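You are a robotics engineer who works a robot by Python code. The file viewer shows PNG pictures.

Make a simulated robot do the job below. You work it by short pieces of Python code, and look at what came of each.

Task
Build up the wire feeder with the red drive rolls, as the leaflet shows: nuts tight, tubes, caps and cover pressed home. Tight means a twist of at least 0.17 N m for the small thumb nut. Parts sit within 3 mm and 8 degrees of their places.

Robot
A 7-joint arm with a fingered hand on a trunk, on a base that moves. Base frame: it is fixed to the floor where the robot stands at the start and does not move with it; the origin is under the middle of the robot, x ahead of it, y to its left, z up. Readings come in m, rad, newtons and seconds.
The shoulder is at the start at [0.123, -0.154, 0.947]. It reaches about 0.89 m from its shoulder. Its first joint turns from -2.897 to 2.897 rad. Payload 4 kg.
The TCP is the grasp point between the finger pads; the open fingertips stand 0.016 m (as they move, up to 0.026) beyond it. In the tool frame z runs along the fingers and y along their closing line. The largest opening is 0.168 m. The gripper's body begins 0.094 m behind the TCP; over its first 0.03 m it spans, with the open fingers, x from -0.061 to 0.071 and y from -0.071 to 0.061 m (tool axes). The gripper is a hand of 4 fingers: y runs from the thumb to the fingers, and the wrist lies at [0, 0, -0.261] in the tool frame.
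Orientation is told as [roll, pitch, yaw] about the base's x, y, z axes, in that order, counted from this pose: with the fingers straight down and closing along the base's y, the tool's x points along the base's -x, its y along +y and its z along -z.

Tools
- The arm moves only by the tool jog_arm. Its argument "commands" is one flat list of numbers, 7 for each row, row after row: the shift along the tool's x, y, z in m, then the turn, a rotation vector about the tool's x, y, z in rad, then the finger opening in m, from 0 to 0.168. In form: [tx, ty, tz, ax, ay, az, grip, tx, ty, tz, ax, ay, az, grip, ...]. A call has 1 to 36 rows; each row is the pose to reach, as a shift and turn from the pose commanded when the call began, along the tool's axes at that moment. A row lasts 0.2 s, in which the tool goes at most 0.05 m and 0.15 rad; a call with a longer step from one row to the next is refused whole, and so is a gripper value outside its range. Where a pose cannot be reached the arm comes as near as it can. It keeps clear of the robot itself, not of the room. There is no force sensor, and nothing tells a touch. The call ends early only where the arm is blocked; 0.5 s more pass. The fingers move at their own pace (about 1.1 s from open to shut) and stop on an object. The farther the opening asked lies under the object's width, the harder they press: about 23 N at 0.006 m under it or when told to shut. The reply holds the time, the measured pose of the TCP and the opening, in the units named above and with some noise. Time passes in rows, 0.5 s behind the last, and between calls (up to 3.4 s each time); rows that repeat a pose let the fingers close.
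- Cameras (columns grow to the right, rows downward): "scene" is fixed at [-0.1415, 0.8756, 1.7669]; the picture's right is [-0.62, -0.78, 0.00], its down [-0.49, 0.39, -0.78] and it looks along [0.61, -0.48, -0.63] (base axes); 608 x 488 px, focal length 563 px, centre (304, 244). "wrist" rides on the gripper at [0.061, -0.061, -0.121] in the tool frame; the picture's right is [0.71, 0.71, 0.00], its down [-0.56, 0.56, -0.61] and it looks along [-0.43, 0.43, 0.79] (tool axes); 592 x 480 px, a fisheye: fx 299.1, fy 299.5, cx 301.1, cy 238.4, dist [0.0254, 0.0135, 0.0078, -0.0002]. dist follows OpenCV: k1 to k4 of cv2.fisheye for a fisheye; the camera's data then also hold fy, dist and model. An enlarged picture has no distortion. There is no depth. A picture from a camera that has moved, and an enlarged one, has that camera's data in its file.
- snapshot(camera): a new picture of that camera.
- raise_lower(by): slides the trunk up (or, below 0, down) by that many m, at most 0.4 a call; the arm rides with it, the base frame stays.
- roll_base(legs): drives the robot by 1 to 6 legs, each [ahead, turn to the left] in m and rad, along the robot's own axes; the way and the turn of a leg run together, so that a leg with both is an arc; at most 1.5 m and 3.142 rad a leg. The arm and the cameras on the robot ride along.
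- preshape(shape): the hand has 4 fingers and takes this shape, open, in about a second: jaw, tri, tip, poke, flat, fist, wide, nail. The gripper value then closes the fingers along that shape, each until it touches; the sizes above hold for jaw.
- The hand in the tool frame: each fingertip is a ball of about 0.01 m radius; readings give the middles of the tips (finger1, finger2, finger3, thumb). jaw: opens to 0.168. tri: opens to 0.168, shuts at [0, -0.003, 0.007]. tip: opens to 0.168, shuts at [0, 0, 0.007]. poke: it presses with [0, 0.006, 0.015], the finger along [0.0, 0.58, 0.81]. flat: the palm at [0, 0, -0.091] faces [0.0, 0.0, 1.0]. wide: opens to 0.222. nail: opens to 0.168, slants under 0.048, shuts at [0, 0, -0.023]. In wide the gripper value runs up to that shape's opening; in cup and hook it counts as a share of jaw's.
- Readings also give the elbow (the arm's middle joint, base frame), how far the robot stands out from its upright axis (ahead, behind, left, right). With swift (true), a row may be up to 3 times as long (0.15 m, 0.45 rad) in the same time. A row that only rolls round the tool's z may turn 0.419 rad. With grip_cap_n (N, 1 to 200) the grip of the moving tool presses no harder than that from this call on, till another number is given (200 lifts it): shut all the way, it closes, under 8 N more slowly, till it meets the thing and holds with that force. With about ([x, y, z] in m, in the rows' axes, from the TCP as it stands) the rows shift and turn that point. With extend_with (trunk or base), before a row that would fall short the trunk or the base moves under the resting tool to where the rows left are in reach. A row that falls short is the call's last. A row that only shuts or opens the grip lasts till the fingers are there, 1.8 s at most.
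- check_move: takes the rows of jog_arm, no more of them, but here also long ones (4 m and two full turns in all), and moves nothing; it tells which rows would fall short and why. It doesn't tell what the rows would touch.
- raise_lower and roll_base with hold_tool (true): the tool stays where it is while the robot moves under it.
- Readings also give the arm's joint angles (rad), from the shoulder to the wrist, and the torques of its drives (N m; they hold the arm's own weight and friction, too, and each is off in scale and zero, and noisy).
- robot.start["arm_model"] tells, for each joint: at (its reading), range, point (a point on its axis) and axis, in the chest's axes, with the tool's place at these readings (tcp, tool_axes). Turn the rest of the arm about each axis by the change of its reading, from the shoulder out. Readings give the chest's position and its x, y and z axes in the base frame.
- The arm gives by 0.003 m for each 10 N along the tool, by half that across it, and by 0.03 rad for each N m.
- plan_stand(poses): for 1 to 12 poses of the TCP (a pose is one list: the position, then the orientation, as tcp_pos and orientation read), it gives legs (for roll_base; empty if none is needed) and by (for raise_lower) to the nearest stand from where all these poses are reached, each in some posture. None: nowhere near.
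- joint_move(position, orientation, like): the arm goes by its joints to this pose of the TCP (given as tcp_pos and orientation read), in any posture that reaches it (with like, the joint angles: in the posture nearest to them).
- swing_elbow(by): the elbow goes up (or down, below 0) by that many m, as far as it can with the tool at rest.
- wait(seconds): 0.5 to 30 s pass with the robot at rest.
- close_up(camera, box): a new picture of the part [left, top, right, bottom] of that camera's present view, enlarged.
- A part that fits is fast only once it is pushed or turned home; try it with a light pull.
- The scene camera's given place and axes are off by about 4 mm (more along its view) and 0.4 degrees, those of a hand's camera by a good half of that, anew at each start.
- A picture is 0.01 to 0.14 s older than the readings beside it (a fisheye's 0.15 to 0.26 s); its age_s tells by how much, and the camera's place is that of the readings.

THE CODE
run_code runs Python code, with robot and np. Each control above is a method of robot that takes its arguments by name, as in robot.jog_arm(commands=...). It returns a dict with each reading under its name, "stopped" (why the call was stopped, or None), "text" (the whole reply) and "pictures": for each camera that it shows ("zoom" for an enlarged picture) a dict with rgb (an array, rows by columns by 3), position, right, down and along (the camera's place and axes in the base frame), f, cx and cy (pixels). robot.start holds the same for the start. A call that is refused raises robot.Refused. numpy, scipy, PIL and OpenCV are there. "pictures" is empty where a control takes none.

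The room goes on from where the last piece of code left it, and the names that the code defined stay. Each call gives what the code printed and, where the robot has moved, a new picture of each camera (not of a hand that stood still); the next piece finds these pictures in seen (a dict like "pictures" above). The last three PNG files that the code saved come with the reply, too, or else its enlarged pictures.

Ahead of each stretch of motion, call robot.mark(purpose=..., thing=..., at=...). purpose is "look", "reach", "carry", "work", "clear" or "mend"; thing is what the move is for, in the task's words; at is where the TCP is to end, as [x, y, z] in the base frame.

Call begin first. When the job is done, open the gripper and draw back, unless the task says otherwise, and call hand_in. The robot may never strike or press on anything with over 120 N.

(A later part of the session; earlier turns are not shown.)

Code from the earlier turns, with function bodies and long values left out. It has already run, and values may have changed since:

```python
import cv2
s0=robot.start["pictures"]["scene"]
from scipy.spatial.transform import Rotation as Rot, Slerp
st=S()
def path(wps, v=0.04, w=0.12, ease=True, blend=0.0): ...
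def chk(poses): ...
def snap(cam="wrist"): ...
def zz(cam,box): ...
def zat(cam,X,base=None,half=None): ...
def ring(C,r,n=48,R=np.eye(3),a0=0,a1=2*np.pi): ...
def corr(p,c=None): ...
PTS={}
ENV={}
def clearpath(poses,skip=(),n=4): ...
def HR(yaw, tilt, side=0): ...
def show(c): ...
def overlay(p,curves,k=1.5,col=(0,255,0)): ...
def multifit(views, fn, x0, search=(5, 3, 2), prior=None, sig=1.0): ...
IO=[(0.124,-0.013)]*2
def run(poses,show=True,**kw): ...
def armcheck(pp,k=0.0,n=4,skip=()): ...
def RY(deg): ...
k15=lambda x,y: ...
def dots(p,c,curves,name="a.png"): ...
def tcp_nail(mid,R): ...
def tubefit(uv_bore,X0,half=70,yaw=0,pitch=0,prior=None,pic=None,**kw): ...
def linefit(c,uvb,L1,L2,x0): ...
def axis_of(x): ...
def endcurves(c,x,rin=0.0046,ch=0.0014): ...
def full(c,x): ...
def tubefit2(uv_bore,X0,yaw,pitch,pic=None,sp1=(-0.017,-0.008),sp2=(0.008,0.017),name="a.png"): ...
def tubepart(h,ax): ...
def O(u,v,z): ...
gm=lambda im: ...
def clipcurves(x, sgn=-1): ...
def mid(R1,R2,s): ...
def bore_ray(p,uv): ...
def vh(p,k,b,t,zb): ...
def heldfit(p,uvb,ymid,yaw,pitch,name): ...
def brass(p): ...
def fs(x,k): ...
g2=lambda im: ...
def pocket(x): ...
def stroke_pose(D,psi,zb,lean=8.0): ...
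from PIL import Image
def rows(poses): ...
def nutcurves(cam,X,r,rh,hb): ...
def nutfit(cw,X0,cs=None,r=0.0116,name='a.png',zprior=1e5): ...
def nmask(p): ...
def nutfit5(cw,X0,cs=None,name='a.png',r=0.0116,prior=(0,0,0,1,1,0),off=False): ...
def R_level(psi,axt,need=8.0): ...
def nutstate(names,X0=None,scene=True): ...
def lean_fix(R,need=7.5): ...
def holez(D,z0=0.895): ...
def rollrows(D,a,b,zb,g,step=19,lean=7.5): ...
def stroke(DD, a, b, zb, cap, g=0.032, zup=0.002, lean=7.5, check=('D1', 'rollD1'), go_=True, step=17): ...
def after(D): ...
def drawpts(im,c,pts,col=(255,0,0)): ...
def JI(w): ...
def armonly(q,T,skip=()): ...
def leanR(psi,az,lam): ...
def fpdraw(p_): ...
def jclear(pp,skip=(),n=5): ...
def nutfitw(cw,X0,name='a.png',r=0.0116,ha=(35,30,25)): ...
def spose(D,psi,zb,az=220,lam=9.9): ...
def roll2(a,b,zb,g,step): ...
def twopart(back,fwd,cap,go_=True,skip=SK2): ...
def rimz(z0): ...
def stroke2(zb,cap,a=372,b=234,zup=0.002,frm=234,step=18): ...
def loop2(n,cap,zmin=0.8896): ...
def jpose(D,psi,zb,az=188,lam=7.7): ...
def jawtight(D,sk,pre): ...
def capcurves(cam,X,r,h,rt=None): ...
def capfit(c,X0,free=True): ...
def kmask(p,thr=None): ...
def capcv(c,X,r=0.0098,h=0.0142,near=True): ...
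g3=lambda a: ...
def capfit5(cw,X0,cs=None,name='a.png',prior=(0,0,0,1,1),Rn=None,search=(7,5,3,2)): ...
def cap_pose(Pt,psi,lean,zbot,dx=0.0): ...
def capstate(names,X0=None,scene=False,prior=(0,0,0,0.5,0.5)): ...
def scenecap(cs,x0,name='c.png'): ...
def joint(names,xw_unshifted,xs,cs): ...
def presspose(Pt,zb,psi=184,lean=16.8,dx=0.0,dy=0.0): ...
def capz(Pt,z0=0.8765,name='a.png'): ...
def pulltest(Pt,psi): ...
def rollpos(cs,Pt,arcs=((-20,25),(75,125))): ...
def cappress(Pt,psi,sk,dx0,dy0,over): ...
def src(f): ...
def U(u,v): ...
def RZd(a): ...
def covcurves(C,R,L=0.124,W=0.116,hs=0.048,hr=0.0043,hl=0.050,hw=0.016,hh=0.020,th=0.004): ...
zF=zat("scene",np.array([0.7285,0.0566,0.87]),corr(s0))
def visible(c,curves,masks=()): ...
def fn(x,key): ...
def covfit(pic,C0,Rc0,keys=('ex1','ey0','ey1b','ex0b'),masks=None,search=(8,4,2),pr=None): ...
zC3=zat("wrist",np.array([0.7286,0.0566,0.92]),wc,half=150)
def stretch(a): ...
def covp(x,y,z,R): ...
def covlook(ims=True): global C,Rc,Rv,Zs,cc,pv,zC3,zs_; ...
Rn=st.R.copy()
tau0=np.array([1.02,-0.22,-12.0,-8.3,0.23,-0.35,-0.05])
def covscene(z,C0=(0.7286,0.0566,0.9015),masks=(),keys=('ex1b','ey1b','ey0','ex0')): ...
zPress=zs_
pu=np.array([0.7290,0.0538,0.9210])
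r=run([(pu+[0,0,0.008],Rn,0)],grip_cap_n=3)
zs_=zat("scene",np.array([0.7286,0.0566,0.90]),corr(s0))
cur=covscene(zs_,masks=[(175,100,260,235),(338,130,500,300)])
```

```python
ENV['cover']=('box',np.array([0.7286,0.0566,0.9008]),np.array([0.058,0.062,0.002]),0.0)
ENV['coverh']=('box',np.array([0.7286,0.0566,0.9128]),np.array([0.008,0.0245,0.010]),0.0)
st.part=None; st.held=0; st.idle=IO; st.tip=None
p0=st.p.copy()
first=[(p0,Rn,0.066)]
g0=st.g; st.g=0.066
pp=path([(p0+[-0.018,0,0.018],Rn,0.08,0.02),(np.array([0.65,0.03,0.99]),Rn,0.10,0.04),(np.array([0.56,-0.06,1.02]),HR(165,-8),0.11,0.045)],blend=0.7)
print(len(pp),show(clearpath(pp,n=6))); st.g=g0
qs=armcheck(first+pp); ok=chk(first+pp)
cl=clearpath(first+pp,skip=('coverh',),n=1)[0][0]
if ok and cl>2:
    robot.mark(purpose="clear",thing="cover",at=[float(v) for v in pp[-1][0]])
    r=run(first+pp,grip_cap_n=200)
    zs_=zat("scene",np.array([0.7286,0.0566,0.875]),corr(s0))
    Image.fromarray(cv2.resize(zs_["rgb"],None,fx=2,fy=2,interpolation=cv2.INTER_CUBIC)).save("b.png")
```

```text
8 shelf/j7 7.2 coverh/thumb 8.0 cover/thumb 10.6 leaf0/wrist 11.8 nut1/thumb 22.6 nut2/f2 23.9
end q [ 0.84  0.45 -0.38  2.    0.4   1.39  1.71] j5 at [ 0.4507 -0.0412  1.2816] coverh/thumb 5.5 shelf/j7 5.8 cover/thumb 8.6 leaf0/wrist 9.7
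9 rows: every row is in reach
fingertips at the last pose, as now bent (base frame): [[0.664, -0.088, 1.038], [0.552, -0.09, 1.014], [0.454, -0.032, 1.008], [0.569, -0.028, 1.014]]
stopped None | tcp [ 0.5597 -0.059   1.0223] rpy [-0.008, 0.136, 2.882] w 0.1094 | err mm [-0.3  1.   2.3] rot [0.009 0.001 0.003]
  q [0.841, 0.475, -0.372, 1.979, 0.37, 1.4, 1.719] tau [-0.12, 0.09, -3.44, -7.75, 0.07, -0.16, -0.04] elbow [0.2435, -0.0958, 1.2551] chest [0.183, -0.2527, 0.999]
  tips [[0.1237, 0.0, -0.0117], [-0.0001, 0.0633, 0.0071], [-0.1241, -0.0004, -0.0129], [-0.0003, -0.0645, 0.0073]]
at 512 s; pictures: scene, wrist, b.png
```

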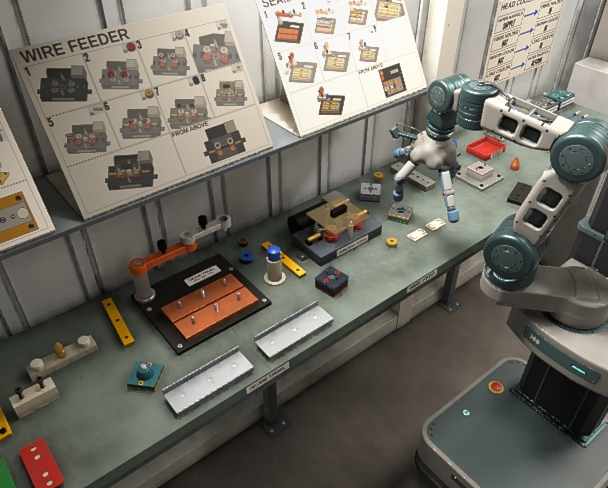

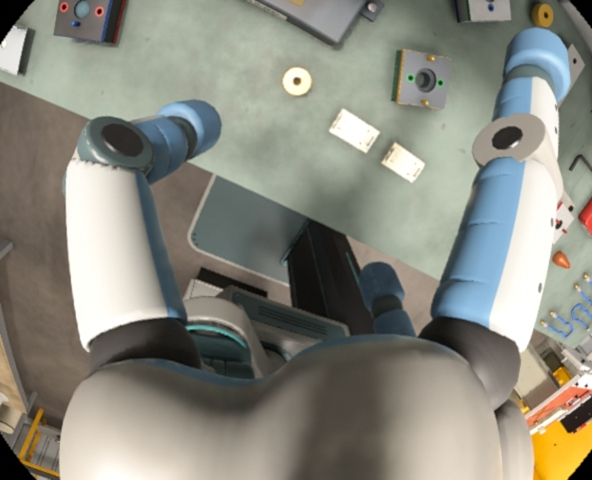

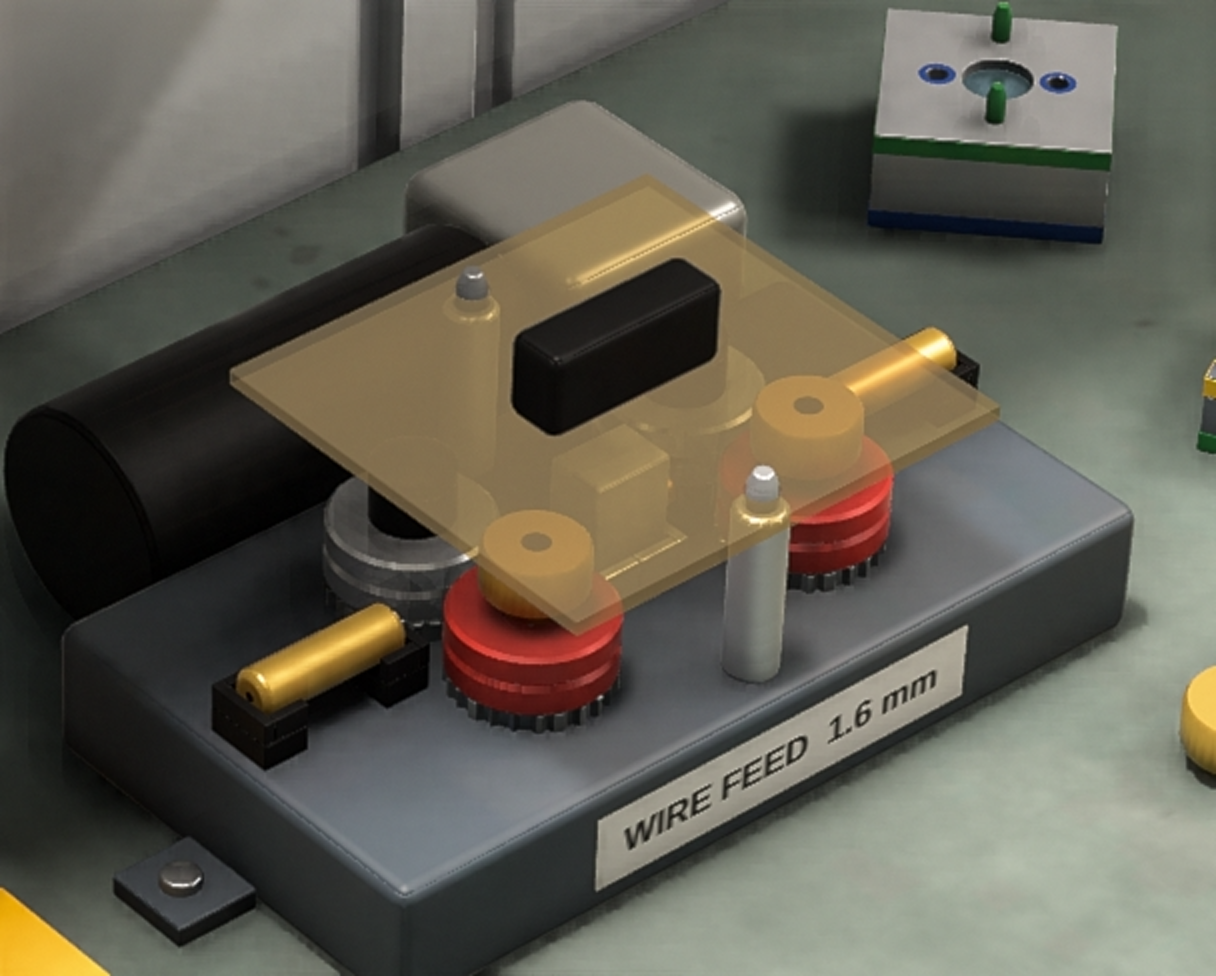

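```python
cur=covscene(zs_)
sN=snap("scene")
A=cv2.resize(s0['rgb'][130:470,60:608],None,fx=2.2,fy=2.2,interpolation=cv2.INTER_CUBIC); B=cv2.resize(sN['rgb'][130:470,60:608],None,fx=2.2,fy=2.2,interpolation=cv2.INTER_CUBIC)
Image.fromarray(np.vstack([A,B])).save("a.png")
N1=np.array(PTS['N1']);N2=np.array(PTS['N2'])
cs=[ring(N1,0.0122),ring([N1[0],N1[1],0.880],0.0122),ring([N1[0],N1[1],0.874],0.020),ring(N2,0.0122),ring([N2[0],N2[1],0.874],0.020)]
im=overlay(zF,cs,k=3); im0=cv2.resize(zF['rgb'],None,fx=3,fy=3,interpolation=cv2.INTER_CUBIC)
Image.fromarray(np.vstack([im0[480:1100,300:1500],im[480:1100,300:1500]])).save("b.png")
c=zz("scene",[112,158,148,187]); Image.fromarray(cv2.resize(c["rgb"],None,fx=2,fy=2,interpolation=cv2.INTER_CUBIC)).save("c.png")
```

```text
scene: top z 0.9034 tilt deg [0.13 0.16] res 0.12
at 512 s; pictures: a.png, b.png, c.png
```

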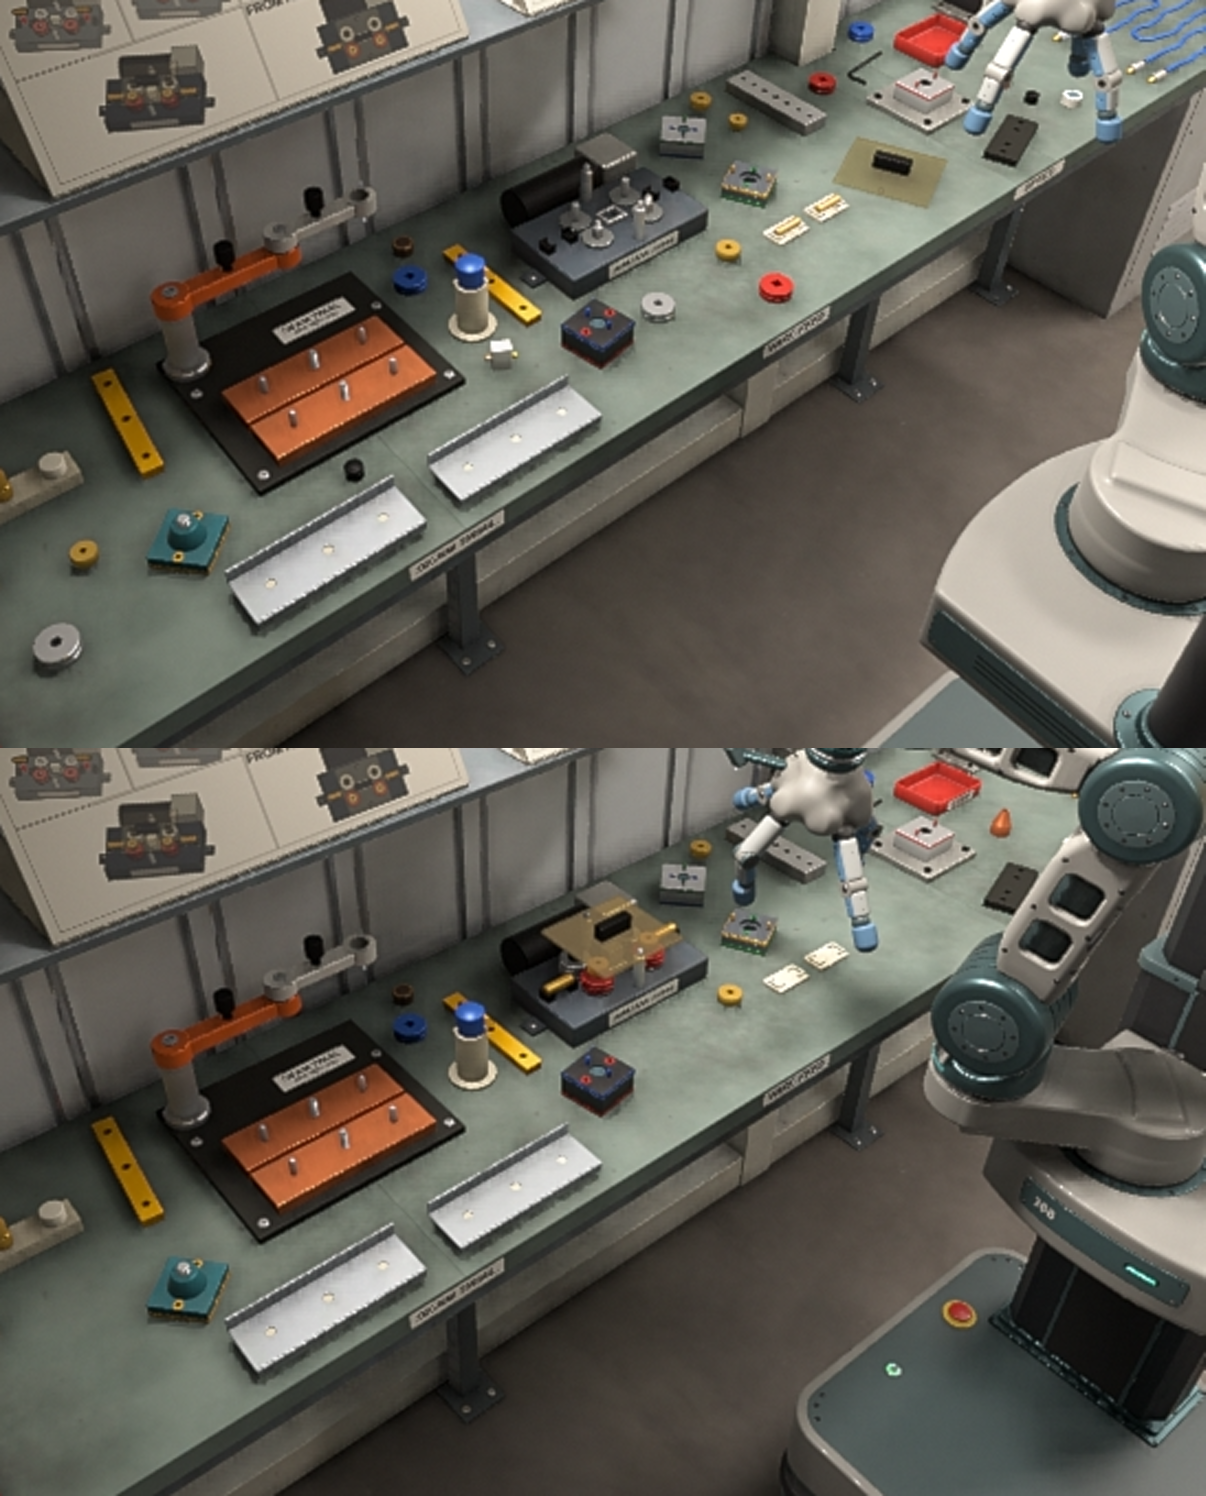

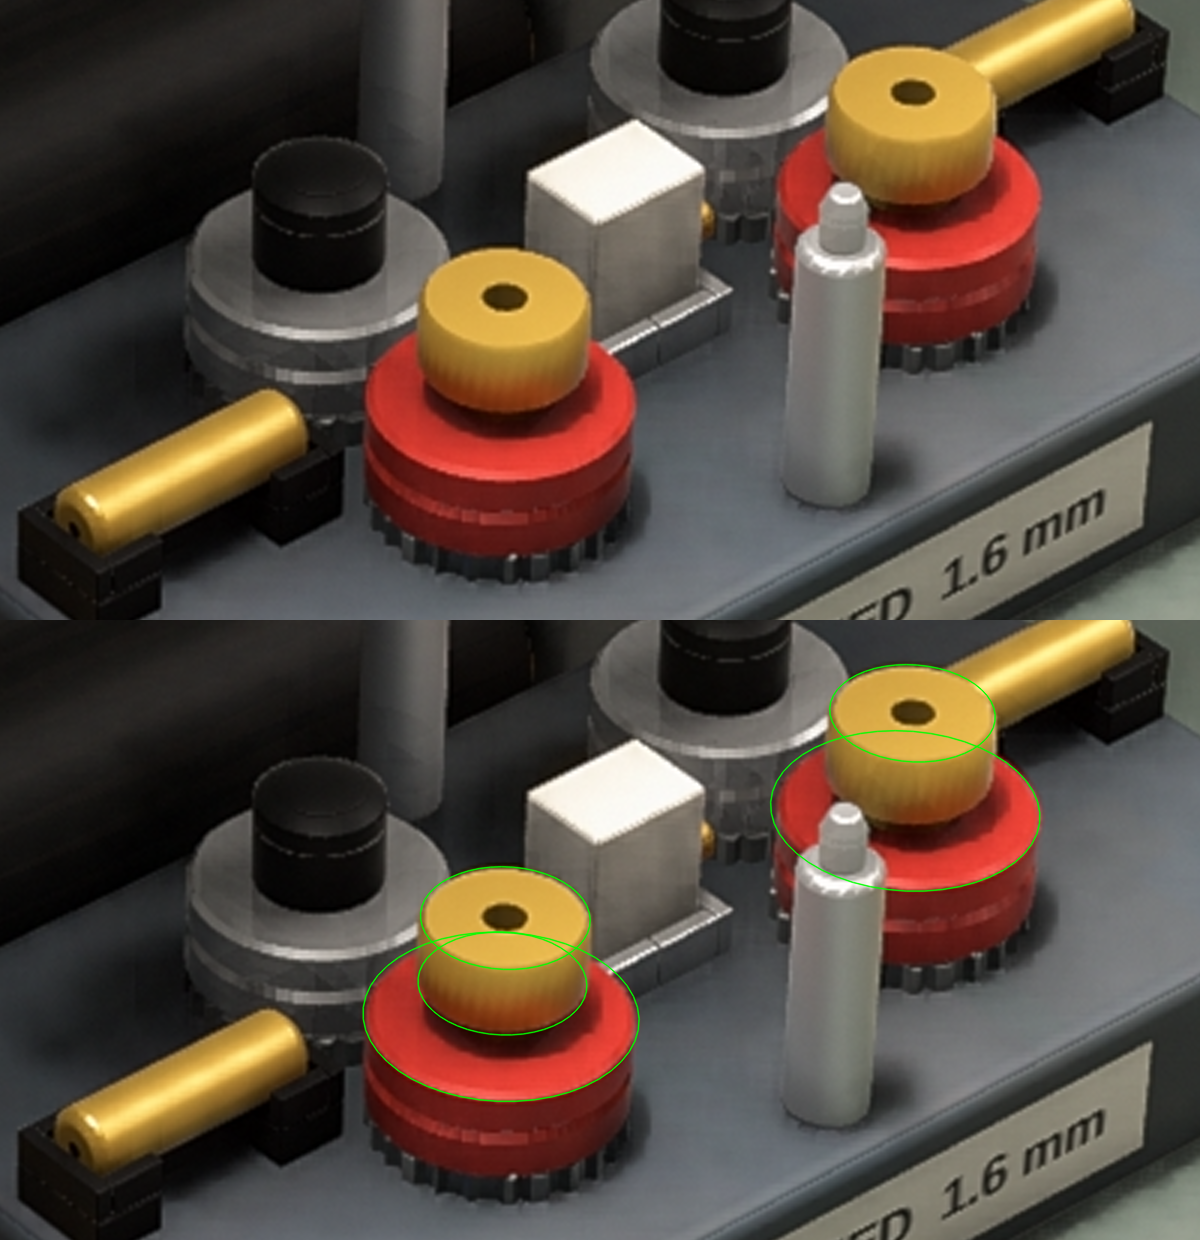

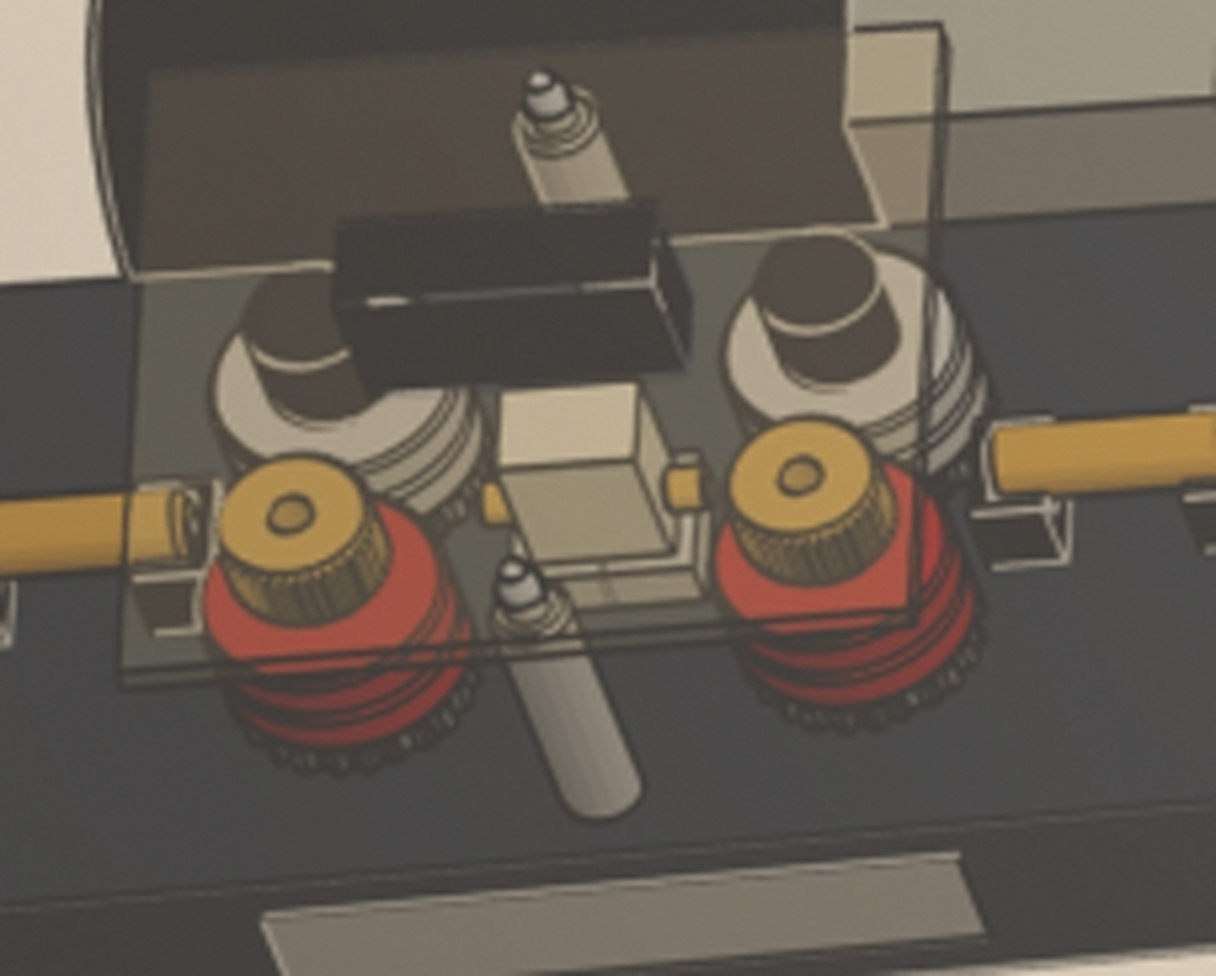

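Request:
hand_in()

```text
Handed in.
```

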